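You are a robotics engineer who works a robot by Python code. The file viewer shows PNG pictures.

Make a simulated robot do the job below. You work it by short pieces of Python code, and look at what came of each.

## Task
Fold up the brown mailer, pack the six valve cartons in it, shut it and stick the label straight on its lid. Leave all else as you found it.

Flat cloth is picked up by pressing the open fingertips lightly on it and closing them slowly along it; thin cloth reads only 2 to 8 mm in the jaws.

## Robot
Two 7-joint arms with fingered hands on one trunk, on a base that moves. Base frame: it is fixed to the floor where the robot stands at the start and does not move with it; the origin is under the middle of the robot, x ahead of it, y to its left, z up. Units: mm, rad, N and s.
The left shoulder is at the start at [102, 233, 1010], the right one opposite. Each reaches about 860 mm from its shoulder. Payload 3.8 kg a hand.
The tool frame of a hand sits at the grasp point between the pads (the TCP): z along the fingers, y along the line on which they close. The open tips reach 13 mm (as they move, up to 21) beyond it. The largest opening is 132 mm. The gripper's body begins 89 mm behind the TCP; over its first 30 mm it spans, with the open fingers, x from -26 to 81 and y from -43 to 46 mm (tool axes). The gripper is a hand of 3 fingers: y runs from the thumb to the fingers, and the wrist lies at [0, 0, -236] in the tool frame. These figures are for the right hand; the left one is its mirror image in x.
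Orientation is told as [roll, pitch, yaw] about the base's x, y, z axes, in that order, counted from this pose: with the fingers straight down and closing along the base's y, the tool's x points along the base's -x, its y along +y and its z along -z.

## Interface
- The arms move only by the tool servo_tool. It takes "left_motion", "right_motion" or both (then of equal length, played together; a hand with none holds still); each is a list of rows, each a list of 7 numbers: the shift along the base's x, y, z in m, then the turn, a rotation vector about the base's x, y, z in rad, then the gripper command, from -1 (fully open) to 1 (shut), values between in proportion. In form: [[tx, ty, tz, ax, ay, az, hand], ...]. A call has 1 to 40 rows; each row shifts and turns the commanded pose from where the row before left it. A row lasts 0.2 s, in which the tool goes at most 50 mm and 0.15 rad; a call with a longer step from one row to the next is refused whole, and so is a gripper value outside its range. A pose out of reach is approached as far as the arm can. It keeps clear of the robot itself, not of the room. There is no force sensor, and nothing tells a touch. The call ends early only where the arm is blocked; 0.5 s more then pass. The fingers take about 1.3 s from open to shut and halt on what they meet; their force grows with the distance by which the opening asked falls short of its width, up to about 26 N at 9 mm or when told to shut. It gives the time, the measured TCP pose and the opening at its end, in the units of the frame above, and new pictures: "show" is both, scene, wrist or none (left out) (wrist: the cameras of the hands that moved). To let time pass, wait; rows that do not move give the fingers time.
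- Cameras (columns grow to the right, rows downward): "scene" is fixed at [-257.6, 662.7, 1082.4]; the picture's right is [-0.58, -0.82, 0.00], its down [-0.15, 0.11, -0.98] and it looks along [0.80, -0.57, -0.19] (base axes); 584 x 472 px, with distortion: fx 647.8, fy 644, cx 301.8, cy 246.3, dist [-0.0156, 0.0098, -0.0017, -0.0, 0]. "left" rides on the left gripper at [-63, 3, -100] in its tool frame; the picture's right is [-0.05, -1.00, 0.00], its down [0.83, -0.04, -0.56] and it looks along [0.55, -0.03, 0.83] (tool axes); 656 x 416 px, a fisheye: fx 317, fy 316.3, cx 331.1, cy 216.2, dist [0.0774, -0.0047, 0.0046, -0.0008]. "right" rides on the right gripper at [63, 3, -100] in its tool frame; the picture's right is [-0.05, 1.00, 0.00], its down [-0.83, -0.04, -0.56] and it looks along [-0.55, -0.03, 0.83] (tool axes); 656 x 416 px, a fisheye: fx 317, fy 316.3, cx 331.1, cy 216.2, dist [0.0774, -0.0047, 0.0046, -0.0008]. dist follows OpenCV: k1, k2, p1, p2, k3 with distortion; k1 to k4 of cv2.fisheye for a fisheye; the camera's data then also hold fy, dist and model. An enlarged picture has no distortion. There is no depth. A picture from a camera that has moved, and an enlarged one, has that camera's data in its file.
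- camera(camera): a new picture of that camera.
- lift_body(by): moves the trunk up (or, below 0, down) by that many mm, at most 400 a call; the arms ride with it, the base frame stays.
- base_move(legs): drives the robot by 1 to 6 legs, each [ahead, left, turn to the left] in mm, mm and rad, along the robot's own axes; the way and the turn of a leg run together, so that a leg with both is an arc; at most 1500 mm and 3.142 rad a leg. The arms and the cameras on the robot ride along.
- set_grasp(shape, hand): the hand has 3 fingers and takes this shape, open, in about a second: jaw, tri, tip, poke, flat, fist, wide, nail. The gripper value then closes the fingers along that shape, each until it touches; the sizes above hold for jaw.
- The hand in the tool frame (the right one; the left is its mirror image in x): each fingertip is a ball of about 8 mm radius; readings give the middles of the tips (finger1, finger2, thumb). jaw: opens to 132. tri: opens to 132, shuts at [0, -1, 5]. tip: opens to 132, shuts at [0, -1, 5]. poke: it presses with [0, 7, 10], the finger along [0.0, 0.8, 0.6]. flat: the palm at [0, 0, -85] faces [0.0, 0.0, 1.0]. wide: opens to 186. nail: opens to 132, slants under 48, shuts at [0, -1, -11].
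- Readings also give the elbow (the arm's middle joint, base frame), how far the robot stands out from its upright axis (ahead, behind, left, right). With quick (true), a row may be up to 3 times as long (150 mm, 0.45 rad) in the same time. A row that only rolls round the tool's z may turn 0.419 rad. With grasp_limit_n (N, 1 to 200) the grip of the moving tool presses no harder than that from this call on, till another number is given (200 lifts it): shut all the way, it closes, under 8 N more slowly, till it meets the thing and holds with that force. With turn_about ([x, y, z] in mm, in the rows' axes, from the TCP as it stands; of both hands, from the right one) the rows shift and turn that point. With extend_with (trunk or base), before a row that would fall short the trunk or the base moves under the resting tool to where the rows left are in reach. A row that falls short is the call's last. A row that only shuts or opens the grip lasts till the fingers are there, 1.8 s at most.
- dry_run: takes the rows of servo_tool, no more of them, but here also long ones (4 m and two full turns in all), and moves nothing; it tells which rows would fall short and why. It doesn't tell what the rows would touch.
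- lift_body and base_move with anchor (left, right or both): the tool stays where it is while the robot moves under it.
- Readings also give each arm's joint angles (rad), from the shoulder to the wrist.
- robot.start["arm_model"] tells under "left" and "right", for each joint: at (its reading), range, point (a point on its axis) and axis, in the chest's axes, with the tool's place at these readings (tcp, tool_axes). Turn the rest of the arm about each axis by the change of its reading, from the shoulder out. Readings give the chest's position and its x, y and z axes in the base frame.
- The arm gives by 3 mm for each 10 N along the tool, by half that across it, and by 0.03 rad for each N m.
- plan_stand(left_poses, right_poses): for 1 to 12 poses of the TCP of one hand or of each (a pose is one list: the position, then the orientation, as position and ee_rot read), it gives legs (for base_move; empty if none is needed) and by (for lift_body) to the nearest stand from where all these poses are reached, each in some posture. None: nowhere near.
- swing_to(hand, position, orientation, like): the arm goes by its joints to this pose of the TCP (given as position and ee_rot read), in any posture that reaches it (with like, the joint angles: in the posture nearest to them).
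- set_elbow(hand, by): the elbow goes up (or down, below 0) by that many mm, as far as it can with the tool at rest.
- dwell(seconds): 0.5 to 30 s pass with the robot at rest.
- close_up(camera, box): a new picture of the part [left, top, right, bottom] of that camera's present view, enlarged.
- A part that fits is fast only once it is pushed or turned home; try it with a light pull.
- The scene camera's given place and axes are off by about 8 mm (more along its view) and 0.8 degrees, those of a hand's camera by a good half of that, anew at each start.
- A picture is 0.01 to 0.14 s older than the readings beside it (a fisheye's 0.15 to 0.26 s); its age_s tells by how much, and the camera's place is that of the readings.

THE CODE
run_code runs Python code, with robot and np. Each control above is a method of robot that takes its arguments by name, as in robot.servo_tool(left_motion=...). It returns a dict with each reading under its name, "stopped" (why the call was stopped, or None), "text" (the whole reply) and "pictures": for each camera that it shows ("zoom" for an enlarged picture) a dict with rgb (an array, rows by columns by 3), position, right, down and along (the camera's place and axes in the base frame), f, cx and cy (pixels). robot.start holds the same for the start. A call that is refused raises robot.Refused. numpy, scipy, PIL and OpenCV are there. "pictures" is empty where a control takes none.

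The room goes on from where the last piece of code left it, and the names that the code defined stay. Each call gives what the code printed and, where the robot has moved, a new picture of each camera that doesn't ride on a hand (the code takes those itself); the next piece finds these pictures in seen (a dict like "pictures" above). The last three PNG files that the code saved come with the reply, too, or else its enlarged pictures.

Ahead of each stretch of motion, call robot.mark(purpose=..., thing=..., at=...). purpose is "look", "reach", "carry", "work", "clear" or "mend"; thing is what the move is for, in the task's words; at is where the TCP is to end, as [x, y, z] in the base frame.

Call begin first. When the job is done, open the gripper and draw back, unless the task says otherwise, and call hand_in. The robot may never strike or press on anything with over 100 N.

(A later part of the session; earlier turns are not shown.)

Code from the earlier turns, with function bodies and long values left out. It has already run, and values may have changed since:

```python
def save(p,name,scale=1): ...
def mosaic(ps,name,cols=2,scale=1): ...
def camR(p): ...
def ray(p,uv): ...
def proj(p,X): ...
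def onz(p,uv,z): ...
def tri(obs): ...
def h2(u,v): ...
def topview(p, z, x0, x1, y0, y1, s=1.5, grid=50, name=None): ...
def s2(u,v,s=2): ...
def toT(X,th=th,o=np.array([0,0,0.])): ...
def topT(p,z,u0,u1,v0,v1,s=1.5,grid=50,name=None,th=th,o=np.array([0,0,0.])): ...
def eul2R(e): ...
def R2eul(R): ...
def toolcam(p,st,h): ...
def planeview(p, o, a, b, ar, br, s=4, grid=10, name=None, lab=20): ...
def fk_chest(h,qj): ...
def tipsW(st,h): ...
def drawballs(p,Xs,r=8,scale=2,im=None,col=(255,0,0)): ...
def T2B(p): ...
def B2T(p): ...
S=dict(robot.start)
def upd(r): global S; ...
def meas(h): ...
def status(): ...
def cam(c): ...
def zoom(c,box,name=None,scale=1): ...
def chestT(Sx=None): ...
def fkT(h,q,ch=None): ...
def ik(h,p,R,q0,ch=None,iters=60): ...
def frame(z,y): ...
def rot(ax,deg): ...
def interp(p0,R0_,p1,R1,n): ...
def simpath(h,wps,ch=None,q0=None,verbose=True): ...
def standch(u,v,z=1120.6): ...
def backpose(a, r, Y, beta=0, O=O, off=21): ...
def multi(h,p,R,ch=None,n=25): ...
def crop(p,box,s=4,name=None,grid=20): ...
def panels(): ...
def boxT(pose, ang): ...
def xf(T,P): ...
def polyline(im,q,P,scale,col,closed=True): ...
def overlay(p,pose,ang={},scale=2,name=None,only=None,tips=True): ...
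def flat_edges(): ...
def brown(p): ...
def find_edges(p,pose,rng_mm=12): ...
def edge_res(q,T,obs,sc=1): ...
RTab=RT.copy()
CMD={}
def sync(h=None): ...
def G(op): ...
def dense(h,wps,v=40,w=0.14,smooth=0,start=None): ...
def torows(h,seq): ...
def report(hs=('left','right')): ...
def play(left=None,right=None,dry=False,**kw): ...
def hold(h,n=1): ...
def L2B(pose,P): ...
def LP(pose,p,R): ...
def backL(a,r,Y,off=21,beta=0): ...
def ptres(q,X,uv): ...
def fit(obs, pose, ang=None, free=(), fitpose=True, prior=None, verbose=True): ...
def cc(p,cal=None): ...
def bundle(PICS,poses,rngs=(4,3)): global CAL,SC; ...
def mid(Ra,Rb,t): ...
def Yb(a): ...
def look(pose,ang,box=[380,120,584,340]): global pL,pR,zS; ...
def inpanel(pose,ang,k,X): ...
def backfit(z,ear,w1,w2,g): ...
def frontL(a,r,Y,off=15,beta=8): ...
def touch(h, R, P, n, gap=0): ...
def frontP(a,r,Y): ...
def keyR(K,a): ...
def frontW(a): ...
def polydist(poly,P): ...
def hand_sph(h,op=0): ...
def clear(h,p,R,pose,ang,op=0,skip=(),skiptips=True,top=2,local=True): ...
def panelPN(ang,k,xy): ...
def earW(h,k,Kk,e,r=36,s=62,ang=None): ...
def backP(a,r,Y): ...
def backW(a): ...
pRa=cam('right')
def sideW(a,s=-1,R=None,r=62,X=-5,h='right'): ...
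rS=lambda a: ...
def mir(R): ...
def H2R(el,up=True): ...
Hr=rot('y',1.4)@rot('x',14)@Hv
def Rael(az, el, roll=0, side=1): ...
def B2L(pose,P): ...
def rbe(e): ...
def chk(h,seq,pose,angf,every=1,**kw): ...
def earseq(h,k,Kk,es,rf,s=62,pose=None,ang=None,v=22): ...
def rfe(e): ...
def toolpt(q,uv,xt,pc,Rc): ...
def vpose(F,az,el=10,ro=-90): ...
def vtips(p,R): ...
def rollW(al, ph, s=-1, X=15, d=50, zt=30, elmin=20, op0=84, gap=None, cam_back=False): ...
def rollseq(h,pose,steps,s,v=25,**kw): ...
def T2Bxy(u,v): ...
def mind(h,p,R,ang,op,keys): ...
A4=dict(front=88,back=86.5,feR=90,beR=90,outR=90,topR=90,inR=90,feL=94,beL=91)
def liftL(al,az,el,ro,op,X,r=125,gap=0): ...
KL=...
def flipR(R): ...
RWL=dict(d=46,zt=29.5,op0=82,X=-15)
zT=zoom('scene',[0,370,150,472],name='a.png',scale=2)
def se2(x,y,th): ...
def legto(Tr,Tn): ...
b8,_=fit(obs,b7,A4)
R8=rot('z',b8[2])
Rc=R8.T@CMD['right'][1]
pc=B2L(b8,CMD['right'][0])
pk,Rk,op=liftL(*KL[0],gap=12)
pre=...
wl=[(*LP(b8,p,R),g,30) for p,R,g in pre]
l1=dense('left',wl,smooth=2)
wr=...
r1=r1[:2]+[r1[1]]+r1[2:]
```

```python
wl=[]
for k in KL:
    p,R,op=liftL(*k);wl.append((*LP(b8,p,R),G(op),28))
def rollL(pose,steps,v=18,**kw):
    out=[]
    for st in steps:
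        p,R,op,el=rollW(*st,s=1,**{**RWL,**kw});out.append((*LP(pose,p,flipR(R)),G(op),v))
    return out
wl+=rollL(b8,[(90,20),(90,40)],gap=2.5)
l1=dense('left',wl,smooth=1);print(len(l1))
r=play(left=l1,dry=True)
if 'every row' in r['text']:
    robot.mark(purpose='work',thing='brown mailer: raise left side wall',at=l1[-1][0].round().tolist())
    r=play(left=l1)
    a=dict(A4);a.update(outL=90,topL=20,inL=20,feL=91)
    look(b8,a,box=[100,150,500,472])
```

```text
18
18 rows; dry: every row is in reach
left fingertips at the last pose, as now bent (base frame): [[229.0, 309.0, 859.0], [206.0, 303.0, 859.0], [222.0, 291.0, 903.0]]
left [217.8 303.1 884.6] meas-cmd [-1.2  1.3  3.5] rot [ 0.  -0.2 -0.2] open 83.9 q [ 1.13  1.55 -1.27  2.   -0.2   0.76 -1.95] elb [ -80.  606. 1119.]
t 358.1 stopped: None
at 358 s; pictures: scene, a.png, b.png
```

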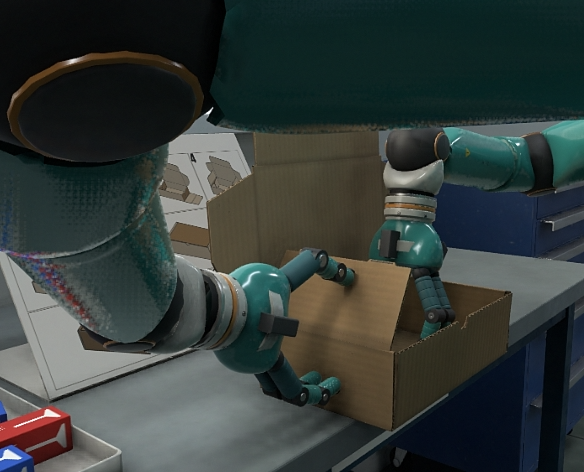

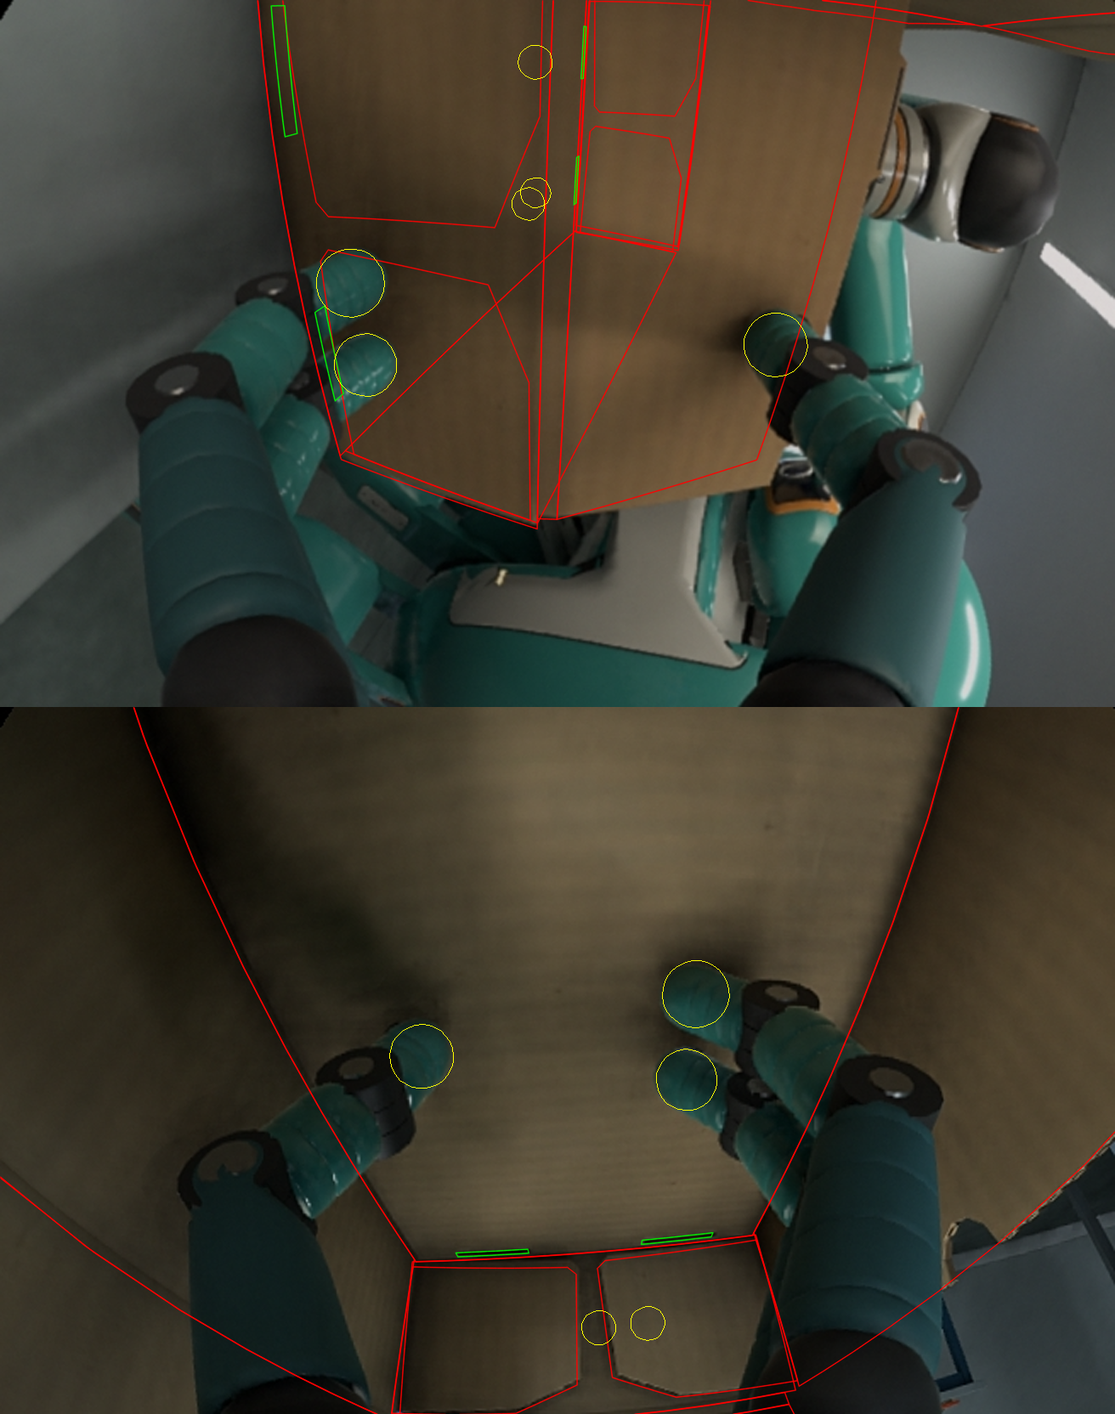

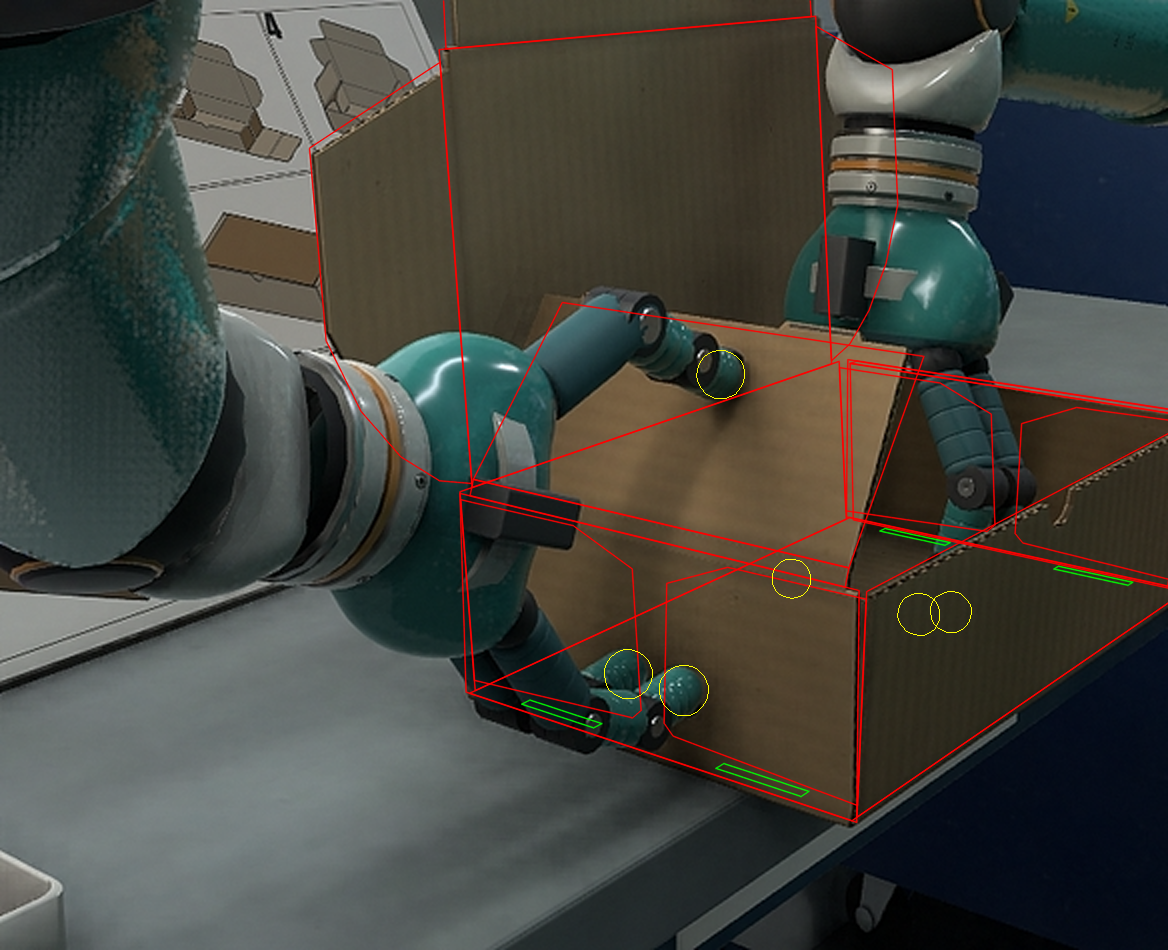

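```python
phs=[50,60,70,80,90,100,108,115]+list(np.linspace(118,180,22))
l1=dense('left',rollL(b8,[(90,f) for f in phs]));print(len(l1))
l1+=[(l1[-1][0],l1[-1][1],1.0)]*5
r=play(left=l1,dry=True)
if 'every row' in r['text']:
    robot.mark(purpose='work',thing='brown mailer: roll left inner wall down and press it against the ears',at=l1[-1][0].round().tolist())
    r=play(left=l1);print(S['left_fingertips'])
    A5=dict(A4);A5.update(outL=90,topL=90,inL=90,feL=90,beL=90)
    look(b8,A5,box=[200,200,520,472])
    zR=zoom('right',[230,290,480,416]);save(zR,'c.png',2)
```

```text
30
35 rows; dry: every row is in reach
left fingertips at the last pose, as now bent (base frame): [[218.0, 351.0, 834.0], [195.0, 345.0, 834.0], [233.0, 249.0, 833.0]]
left [220.5 295.9 840.3] meas-cmd [ 1.2 -4.5  3.3] rot [-0.3 -0.3 -0.1] open 23.9 q [ 2.05  1.12 -1.82  2.23 -1.59  1.12 -0.11] elb [  93.  531. 1211.]
t 365.6 stopped: None
[[-11.8, 14.2, 3.9], [11.3, 14.0, 3.3], [-0.1, -19.0, 1.7]]
at 366 s; pictures: scene, a.png, b.png, c.png
```

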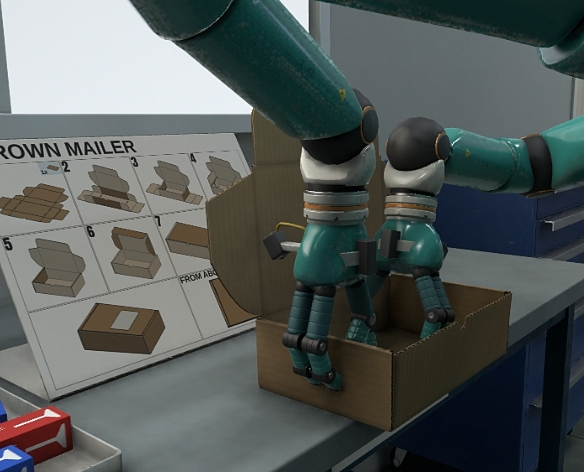

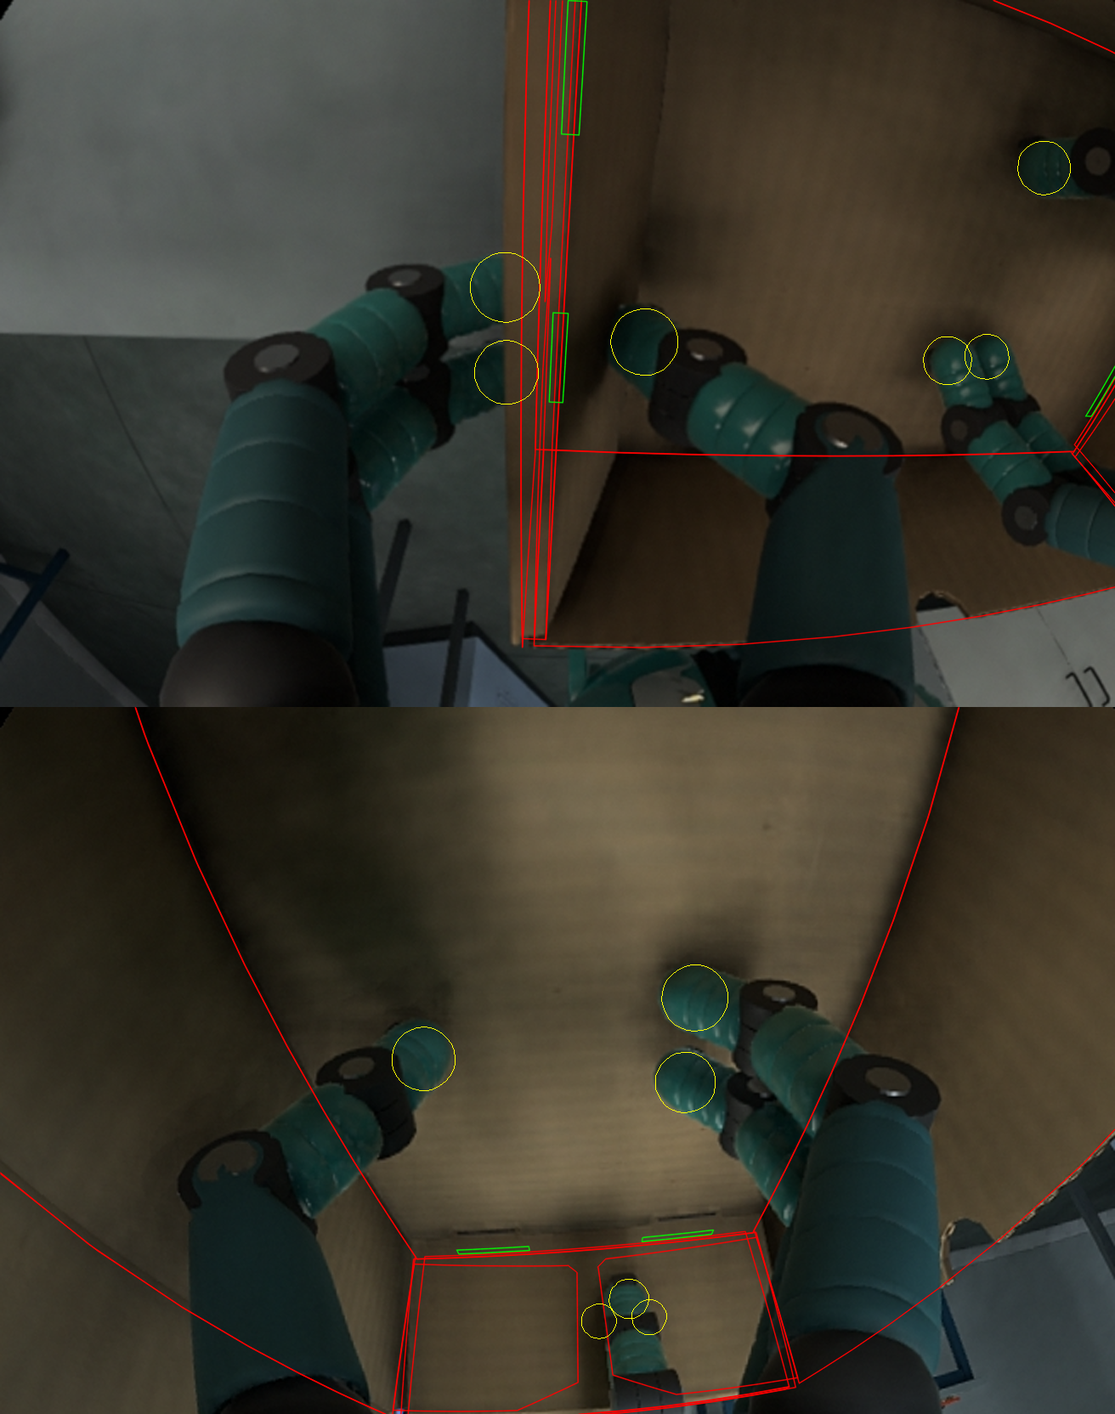

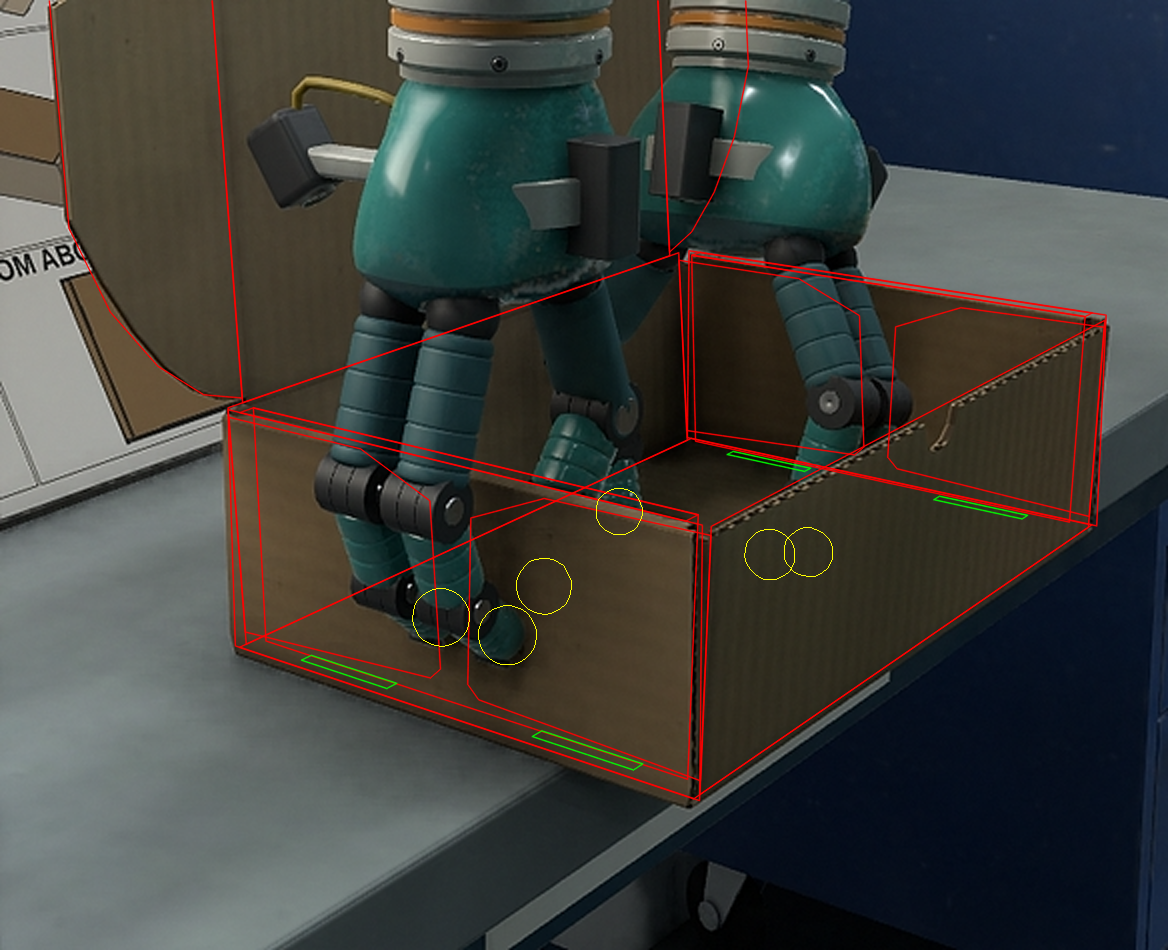

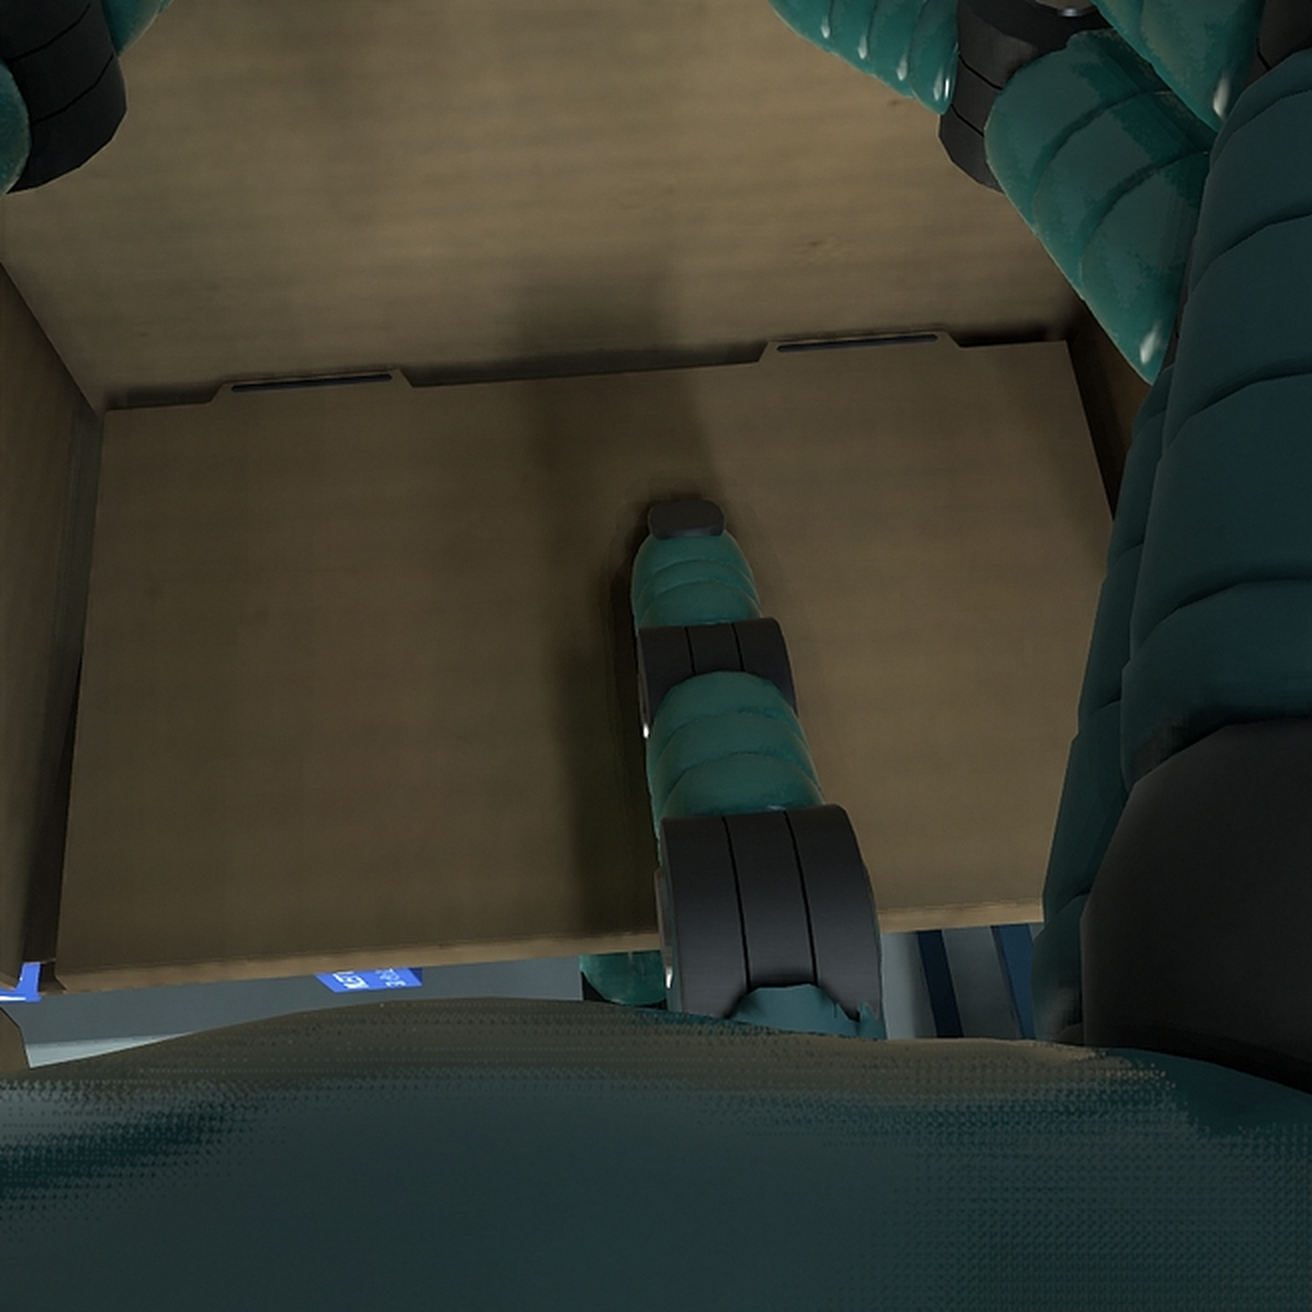

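```python
for k in range(3):
    upd(robot.dwell(seconds=1.0));print(S['left_opening'],S['left_fingertips'],(meas('left')[0]-CMD['left'][0]).round(1))
zR=zoom('right',[230,290,480,416]);save(zR,'c.png',2)
```

```text
24.0 [[-11.8, 14.2, 3.9], [11.3, 14.0, 3.3], [-0.1, -19.0, 1.7]] [ 1.2 -4.5  3.3]
24.0 [[-11.8, 14.2, 3.9], [11.3, 14.0, 3.3], [-0.1, -19.0, 1.7]] [ 1.2 -4.5  3.3]
24.0 [[-11.8, 14.2, 3.9], [11.3, 14.0, 3.3], [-0.1, -19.0, 1.7]] [ 1.2 -4.5  3.3]
at 369 s; pictures: scene, c.png
```

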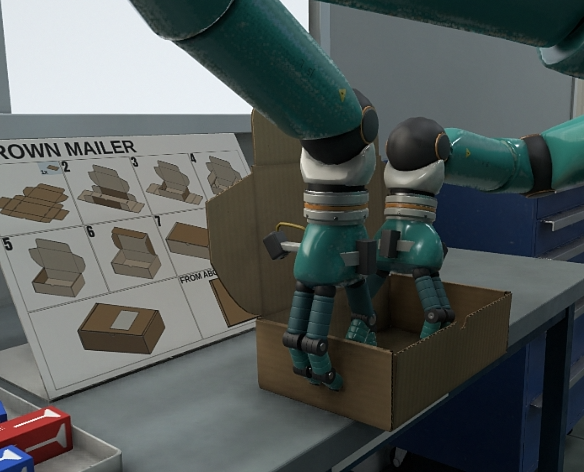

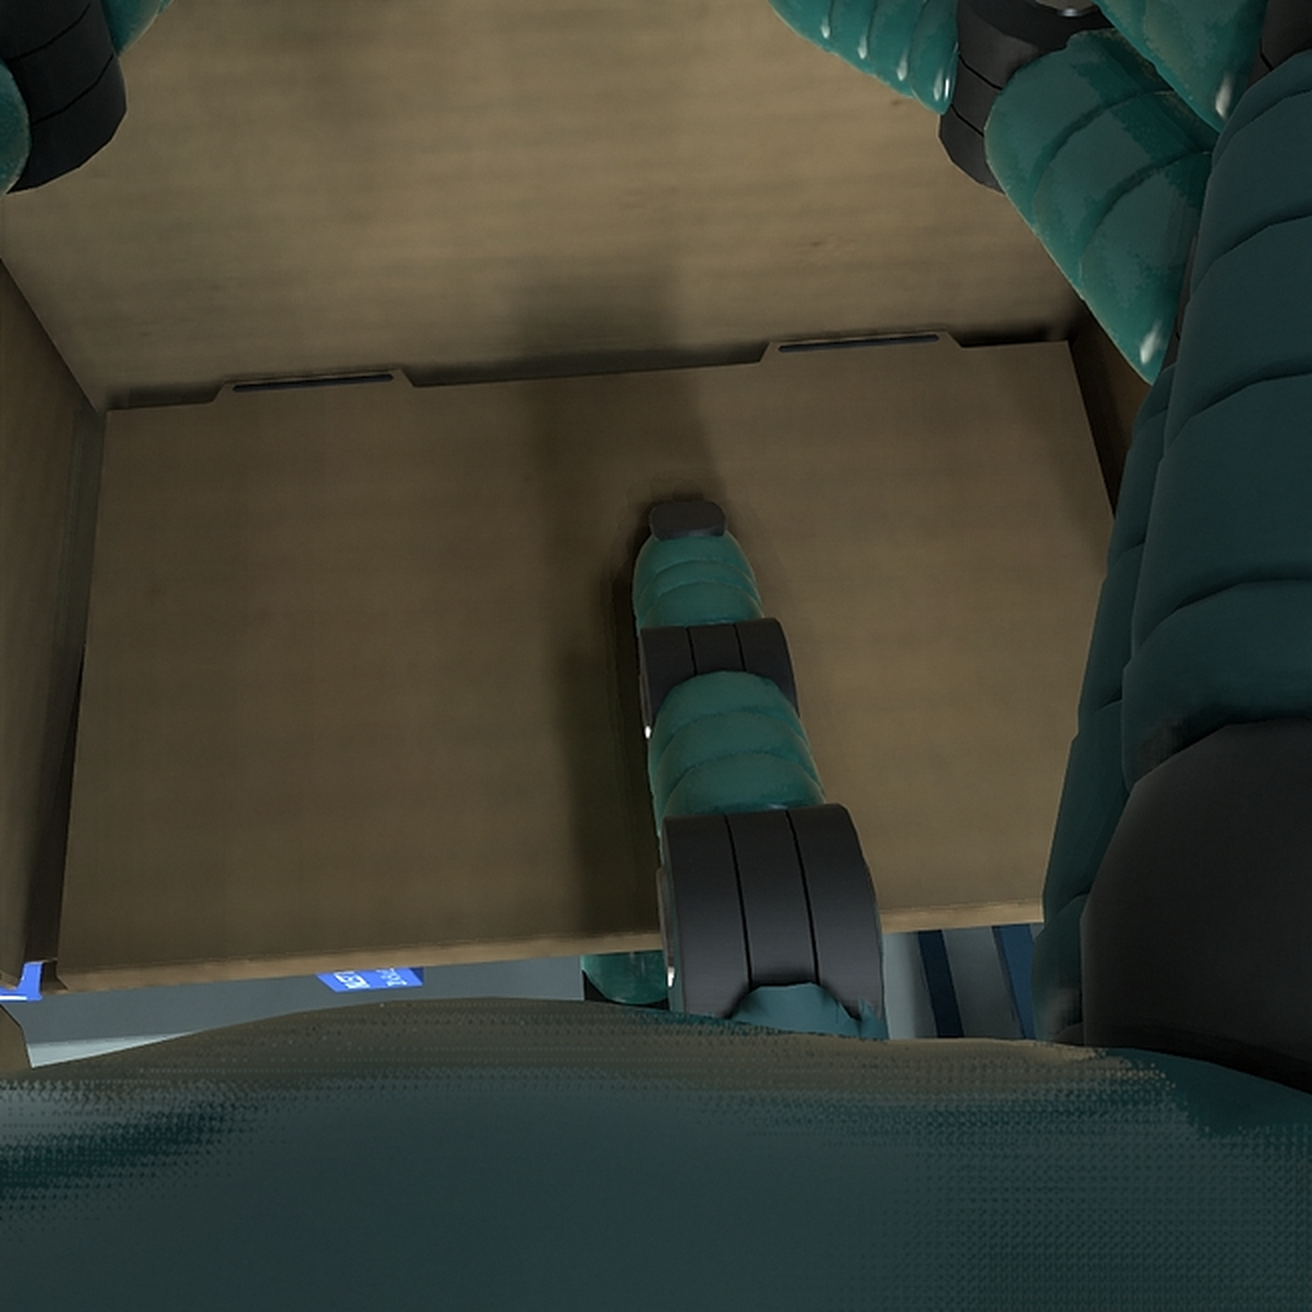

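```python
p,R,g=CMD['left'];X8=R8@np.array([1.,0,0])
Rn=rot(X8,-8)@R;print((R8.T@Rn)[:,2].round(2),(R8.T@Rn)[:,1].round(2))
l1=dense('left',[(p+R8@np.array([0,-1,6]),Rn,1.0,2)])
l1+=[l1[-1]]*4
robot.mark(purpose='work',thing='brown mailer: ease left tabs over the base into their slots',at=l1[-1][0].round().tolist())
r=play(left=l1);print(S['left_fingertips'])
upd(robot.dwell(seconds=1.0));report();print(S['left_fingertips'])
zR=zoom('right',[230,290,480,416]);save(zR,'c.png',2)
```

```text
[-0.   -0.12 -0.99] [ 0.    0.99 -0.12]
left [218.1 300.9 841.1] meas-cmd [-1.5  1.5 -1.9] rot [0.3 0.1 0. ] open 15.2 q [ 2.    1.23 -1.8   2.26 -1.57  1.02 -0.22] elb [  64.  554. 1202.]
t 370.4 stopped: None
[[-12.2, 10.8, 2.0], [11.4, 9.8, 2.7], [-0.3, -11.7, 1.4]]
left [218.3 300.8 841.3] meas-cmd [-1.3  1.4 -1.7] rot [ 0.3 -0.1 -0.1] open 14.1 q [ 2.    1.23 -1.8   2.26 -1.57  1.02 -0.22] elb [  64.  554. 1202.]
right [278.3 164.9 820.1] meas-cmd [1.3 0.3 8.8] rot [-0.1  0.6  0.2] open 49.8 q [ 1.42  0.7  -1.06  2.   -1.85  1.48  1.56] elb [ 349. -184. 1009.]
t 371.4 stopped: None
[[-12.2, 10.8, 2.0], [11.4, 9.8, 2.7], [-0.3, -11.7, 1.4]]
at 371 s; pictures: scene, c.png
```

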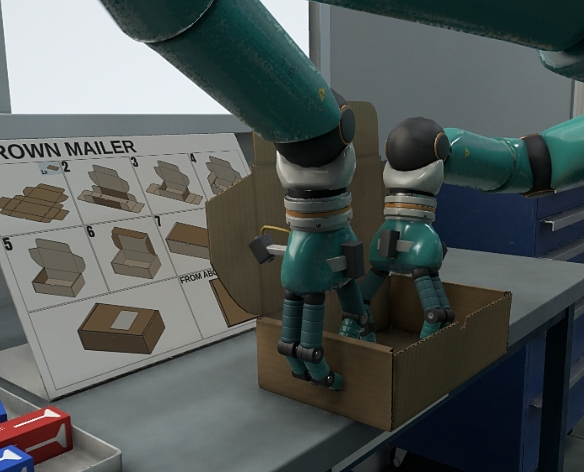

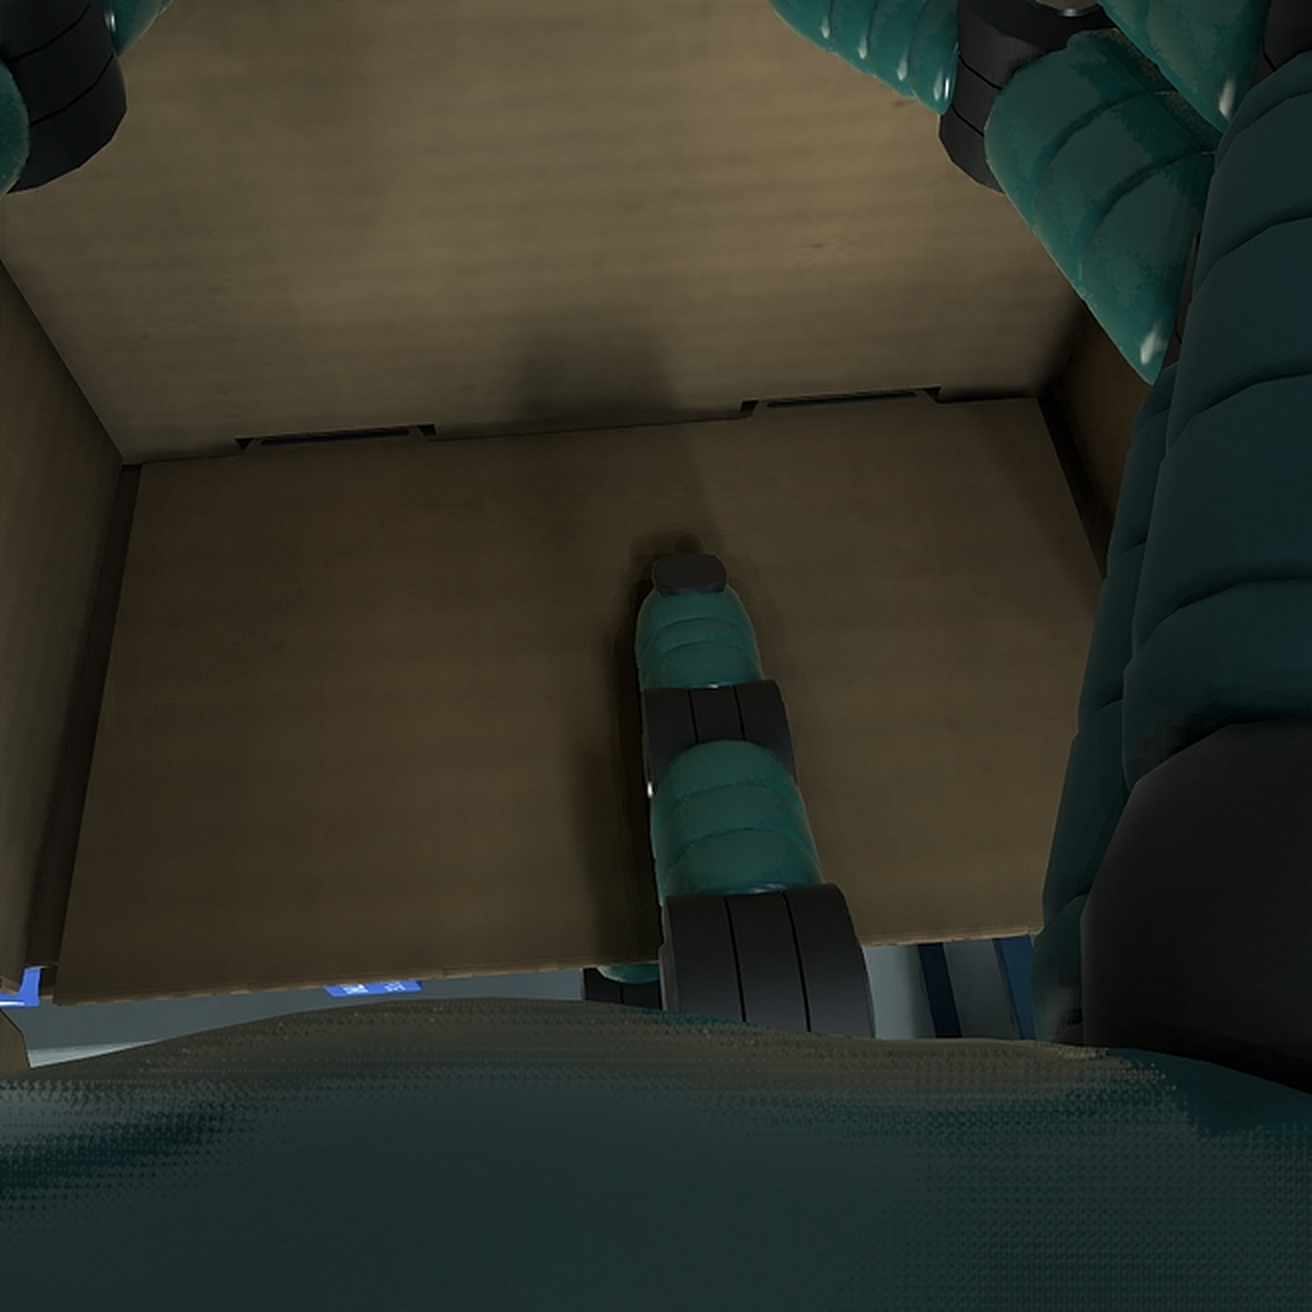

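```python
p,R,g=CMD['left']
Rn=rot(X8,16)@R;print((R8.T@Rn)[:,2].round(2))
l1=dense('left',[(p+R8@np.array([0,0,-9]),Rn,1.0,2.5)])
l1+=[l1[-1]]*2
robot.mark(purpose='work',thing='brown mailer: press left inner wall down until its tabs click',at=l1[-1][0].round().tolist())
r=play(left=l1);print(S['left_fingertips'])
zR=zoom('right',[230,290,480,416]);save(zR,'c.png',2)
zR2=zoom('right',[260,310,450,335]);save(zR2,'a.png',2)
```

```text
[-0.    0.16 -0.99]
left [220.3 299.2 838.6] meas-cmd [ 0.7 -0.2  4.6] rot [-0.1 -0.4 -0.3] open 14.4 q [ 2.07  1.   -1.84  2.19 -1.59  1.24 -0.04] elb [ 122.  502. 1211.]
t 372.9 stopped: None
[[-12.2, 10.8, 2.0], [12.9, 10.9, 3.3], [-0.5, -9.0, 0.7]]
at 373 s; pictures: scene, c.png, a.png
```

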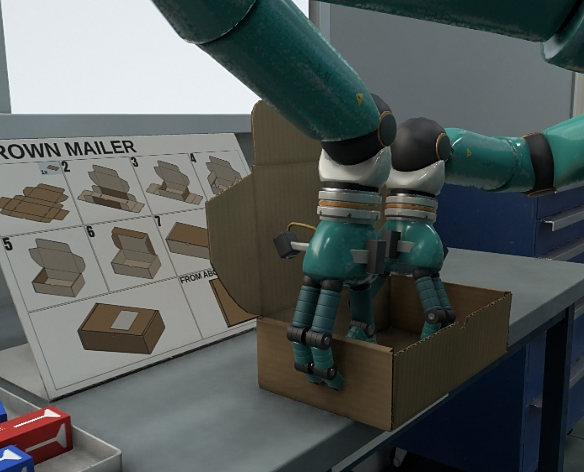

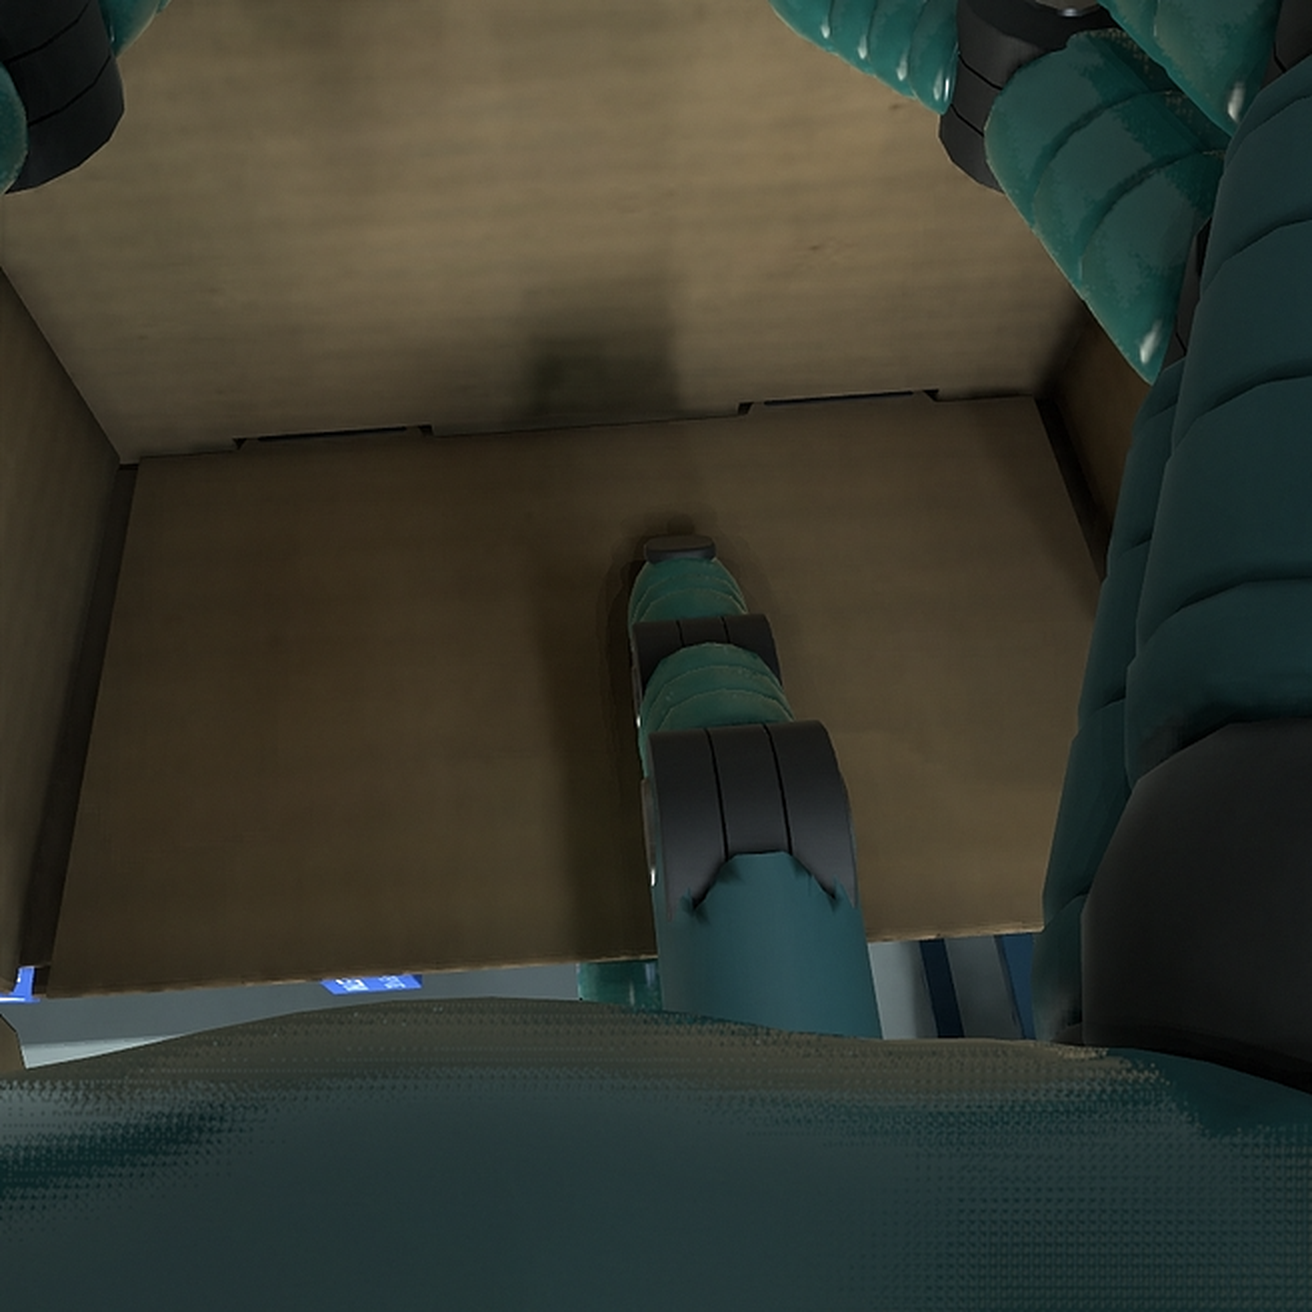

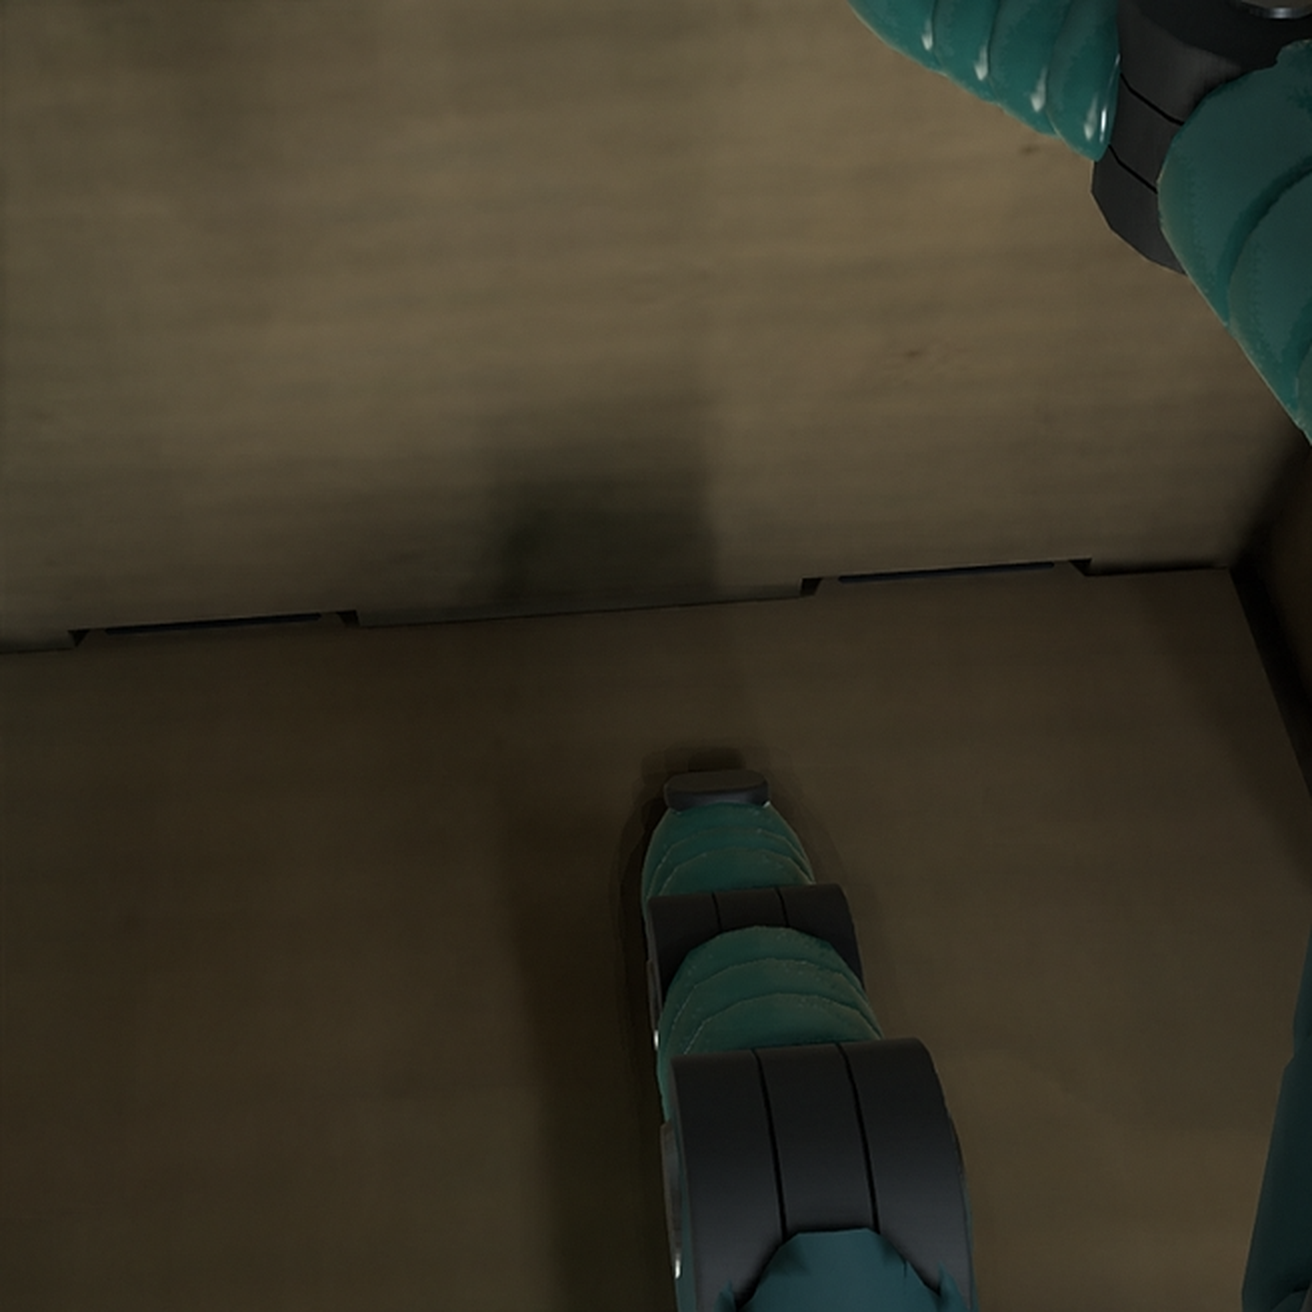

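```python
q=cc(zT)
B=onz(q,np.array([569,692])/2,803);print('red bottom corner',(B@RTab).round())
o=q['position'];d=ray(q,np.array([547,432])/2)[0];t=np.linalg.norm((B-o)[:2])/np.linalg.norm(d[:2]);Tp=o+t*d;print('top',(Tp@RTab).round(1))
for nm,uv in (('red a',(403,354)),('red b',(547,432)),('red edge',(0,640)),('blue1 a',(92,662)),('blue1 b',(254,761)),('blue1 edge',(0,868)),('blue3 a',(8,320)),('blue3 b',(52,418))):
    print(nm,(onz(q,np.array(uv)/2,Tp[2])@RTab).round())
B=onz(q,np.array([945,915])/2,800.3);print('tray foot',(B@RTab).round())
d=ray(q,np.array([943,712])/2)[0];t=np.linalg.norm((B-o)[:2])/np.linalg.norm(d[:2]);Tp=o+t*d;print('rim',(Tp@RTab).round(1))
for uv in ((0,210),(330,380),(440,948)): print((onz(q,np.array(uv)/2,Tp[2])@RTab).round())
crop(pRa,[110,140,180,270],8,'a.png',grid=50)
```

```text
red bottom corner [[422. 438. 803.]]
top [479.5 406.4 805.8]
red a [[515. 405. 806.]]
red b [[480. 406. 806.]]
red edge [[481. 475. 806.]]
blue1 a [[467. 471. 806.]]
blue1 b [[431. 471. 806.]]
blue1 edge [[431. 499. 806.]]
blue3 a [[567. 432. 806.]]
blue3 b [[533. 443. 806.]]
tray foot [[353. 437. 800.]]
rim [413.5 395.8 785.4]
[[655. 394. 785.]]
[[559. 394. 785.]]
[[413. 461. 785.]]
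at 373 s; pictures: a.png
```

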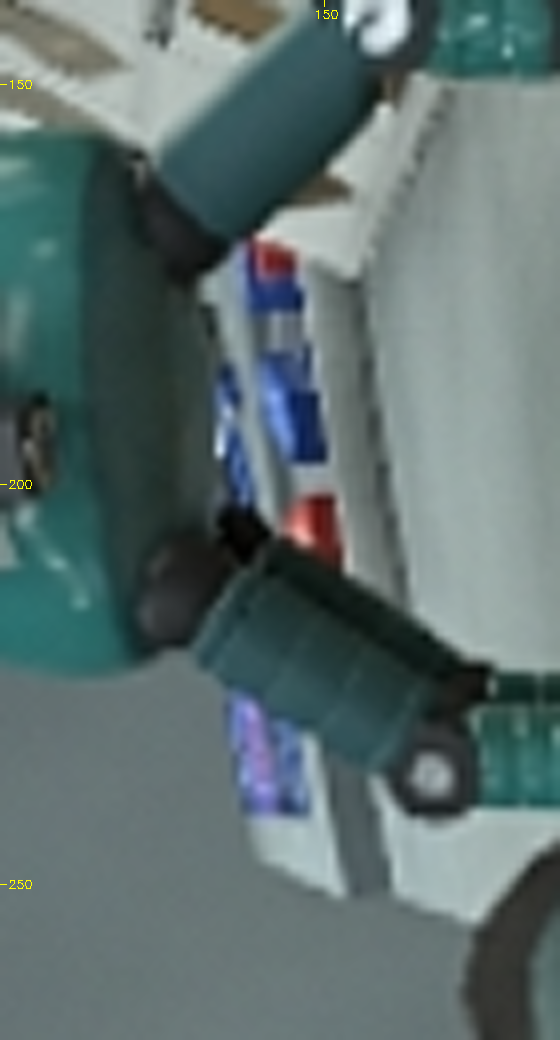

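```python
def oz(q,uv,z): return np.ravel(onz(q,np.array(uv,float),z))
def above(q,B,uv):
    o=q['position'];d=ray(q,np.array(uv,float))[0];t=np.linalg.norm((B-o)[:2])/np.linalg.norm(d[:2]);return o+t*d
B=oz(q,np.array([569,692])/2,803);Tp=above(q,B,np.array([547,432])/2);print((B@RTab).round(),(Tp@RTab).round(1))
for nm,uv in (('red a',(403,354)),('red b',(547,432)),('red edge',(0,640)),('blue1 a',(92,662)),('blue1 b',(254,761)),('blue1 edge',(0,868)),('blue3 a',(8,320)),('blue3 b',(52,418))):
    print(nm,(oz(q,np.array(uv)/2,Tp[2])@RTab).round())
B=oz(q,np.array([945,915])/2,800.3);Tp=above(q,B,np.array([943,712])/2);print('rim',(Tp@RTab).round(1))
for uv in ((0,210),(330,380),(440,948)): print((oz(q,np.array(uv)/2,Tp[2])@RTab).round())
qa=cc(pRa)
for nm,uv in (('red far',(144,171)),('blue',(148,193)),('red',(150,205)),('violet a',(143,227)),('violet b',(143,241)),('blue far',(138,193))):
    d=ray(qa,np.array(uv,float))[0]@RTab;o=qa['position']@RTab
    print(nm,[(o+d*(v-o[1])/d[1]).round().tolist() for v in (470,600,750)])
```

```text
[422. 438. 803.] [422.3 437.9 834.5]
red a [454. 437. 835.]
red b [422. 438. 835.]
red edge [423. 499. 835.]
blue1 a [411. 496. 835.]
blue1 b [379. 496. 835.]
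blue1 edge [379. 521. 835.]
blue3 a [501. 461. 835.]
blue3 b [471. 471. 835.]
rim [351.9 435.8 823.1]
[562. 434. 823.]
[479. 434. 823.]
[352. 493. 823.]
red far [[568.0, 470.0, 833.0], [594.0, 600.0, 823.0], [624.0, 750.0, 810.0]]
blue [[491.0, 470.0, 830.0], [509.0, 600.0, 819.0], [529.0, 750.0, 806.0]]
red [[450.0, 470.0, 829.0], [463.0, 600.0, 818.0], [477.0, 750.0, 805.0]]
violet a [[381.0, 470.0, 864.0], [386.0, 600.0, 858.0], [391.0, 750.0, 850.0]]
violet b [[335.0, 470.0, 873.0], [334.0, 600.0, 867.0], [334.0, 750.0, 860.0]]
blue far [[496.0, 470.0, 863.0], [514.0, 600.0, 856.0], [535.0, 750.0, 848.0]]
at 373 s; pictures: none, as the robot has not moved
```

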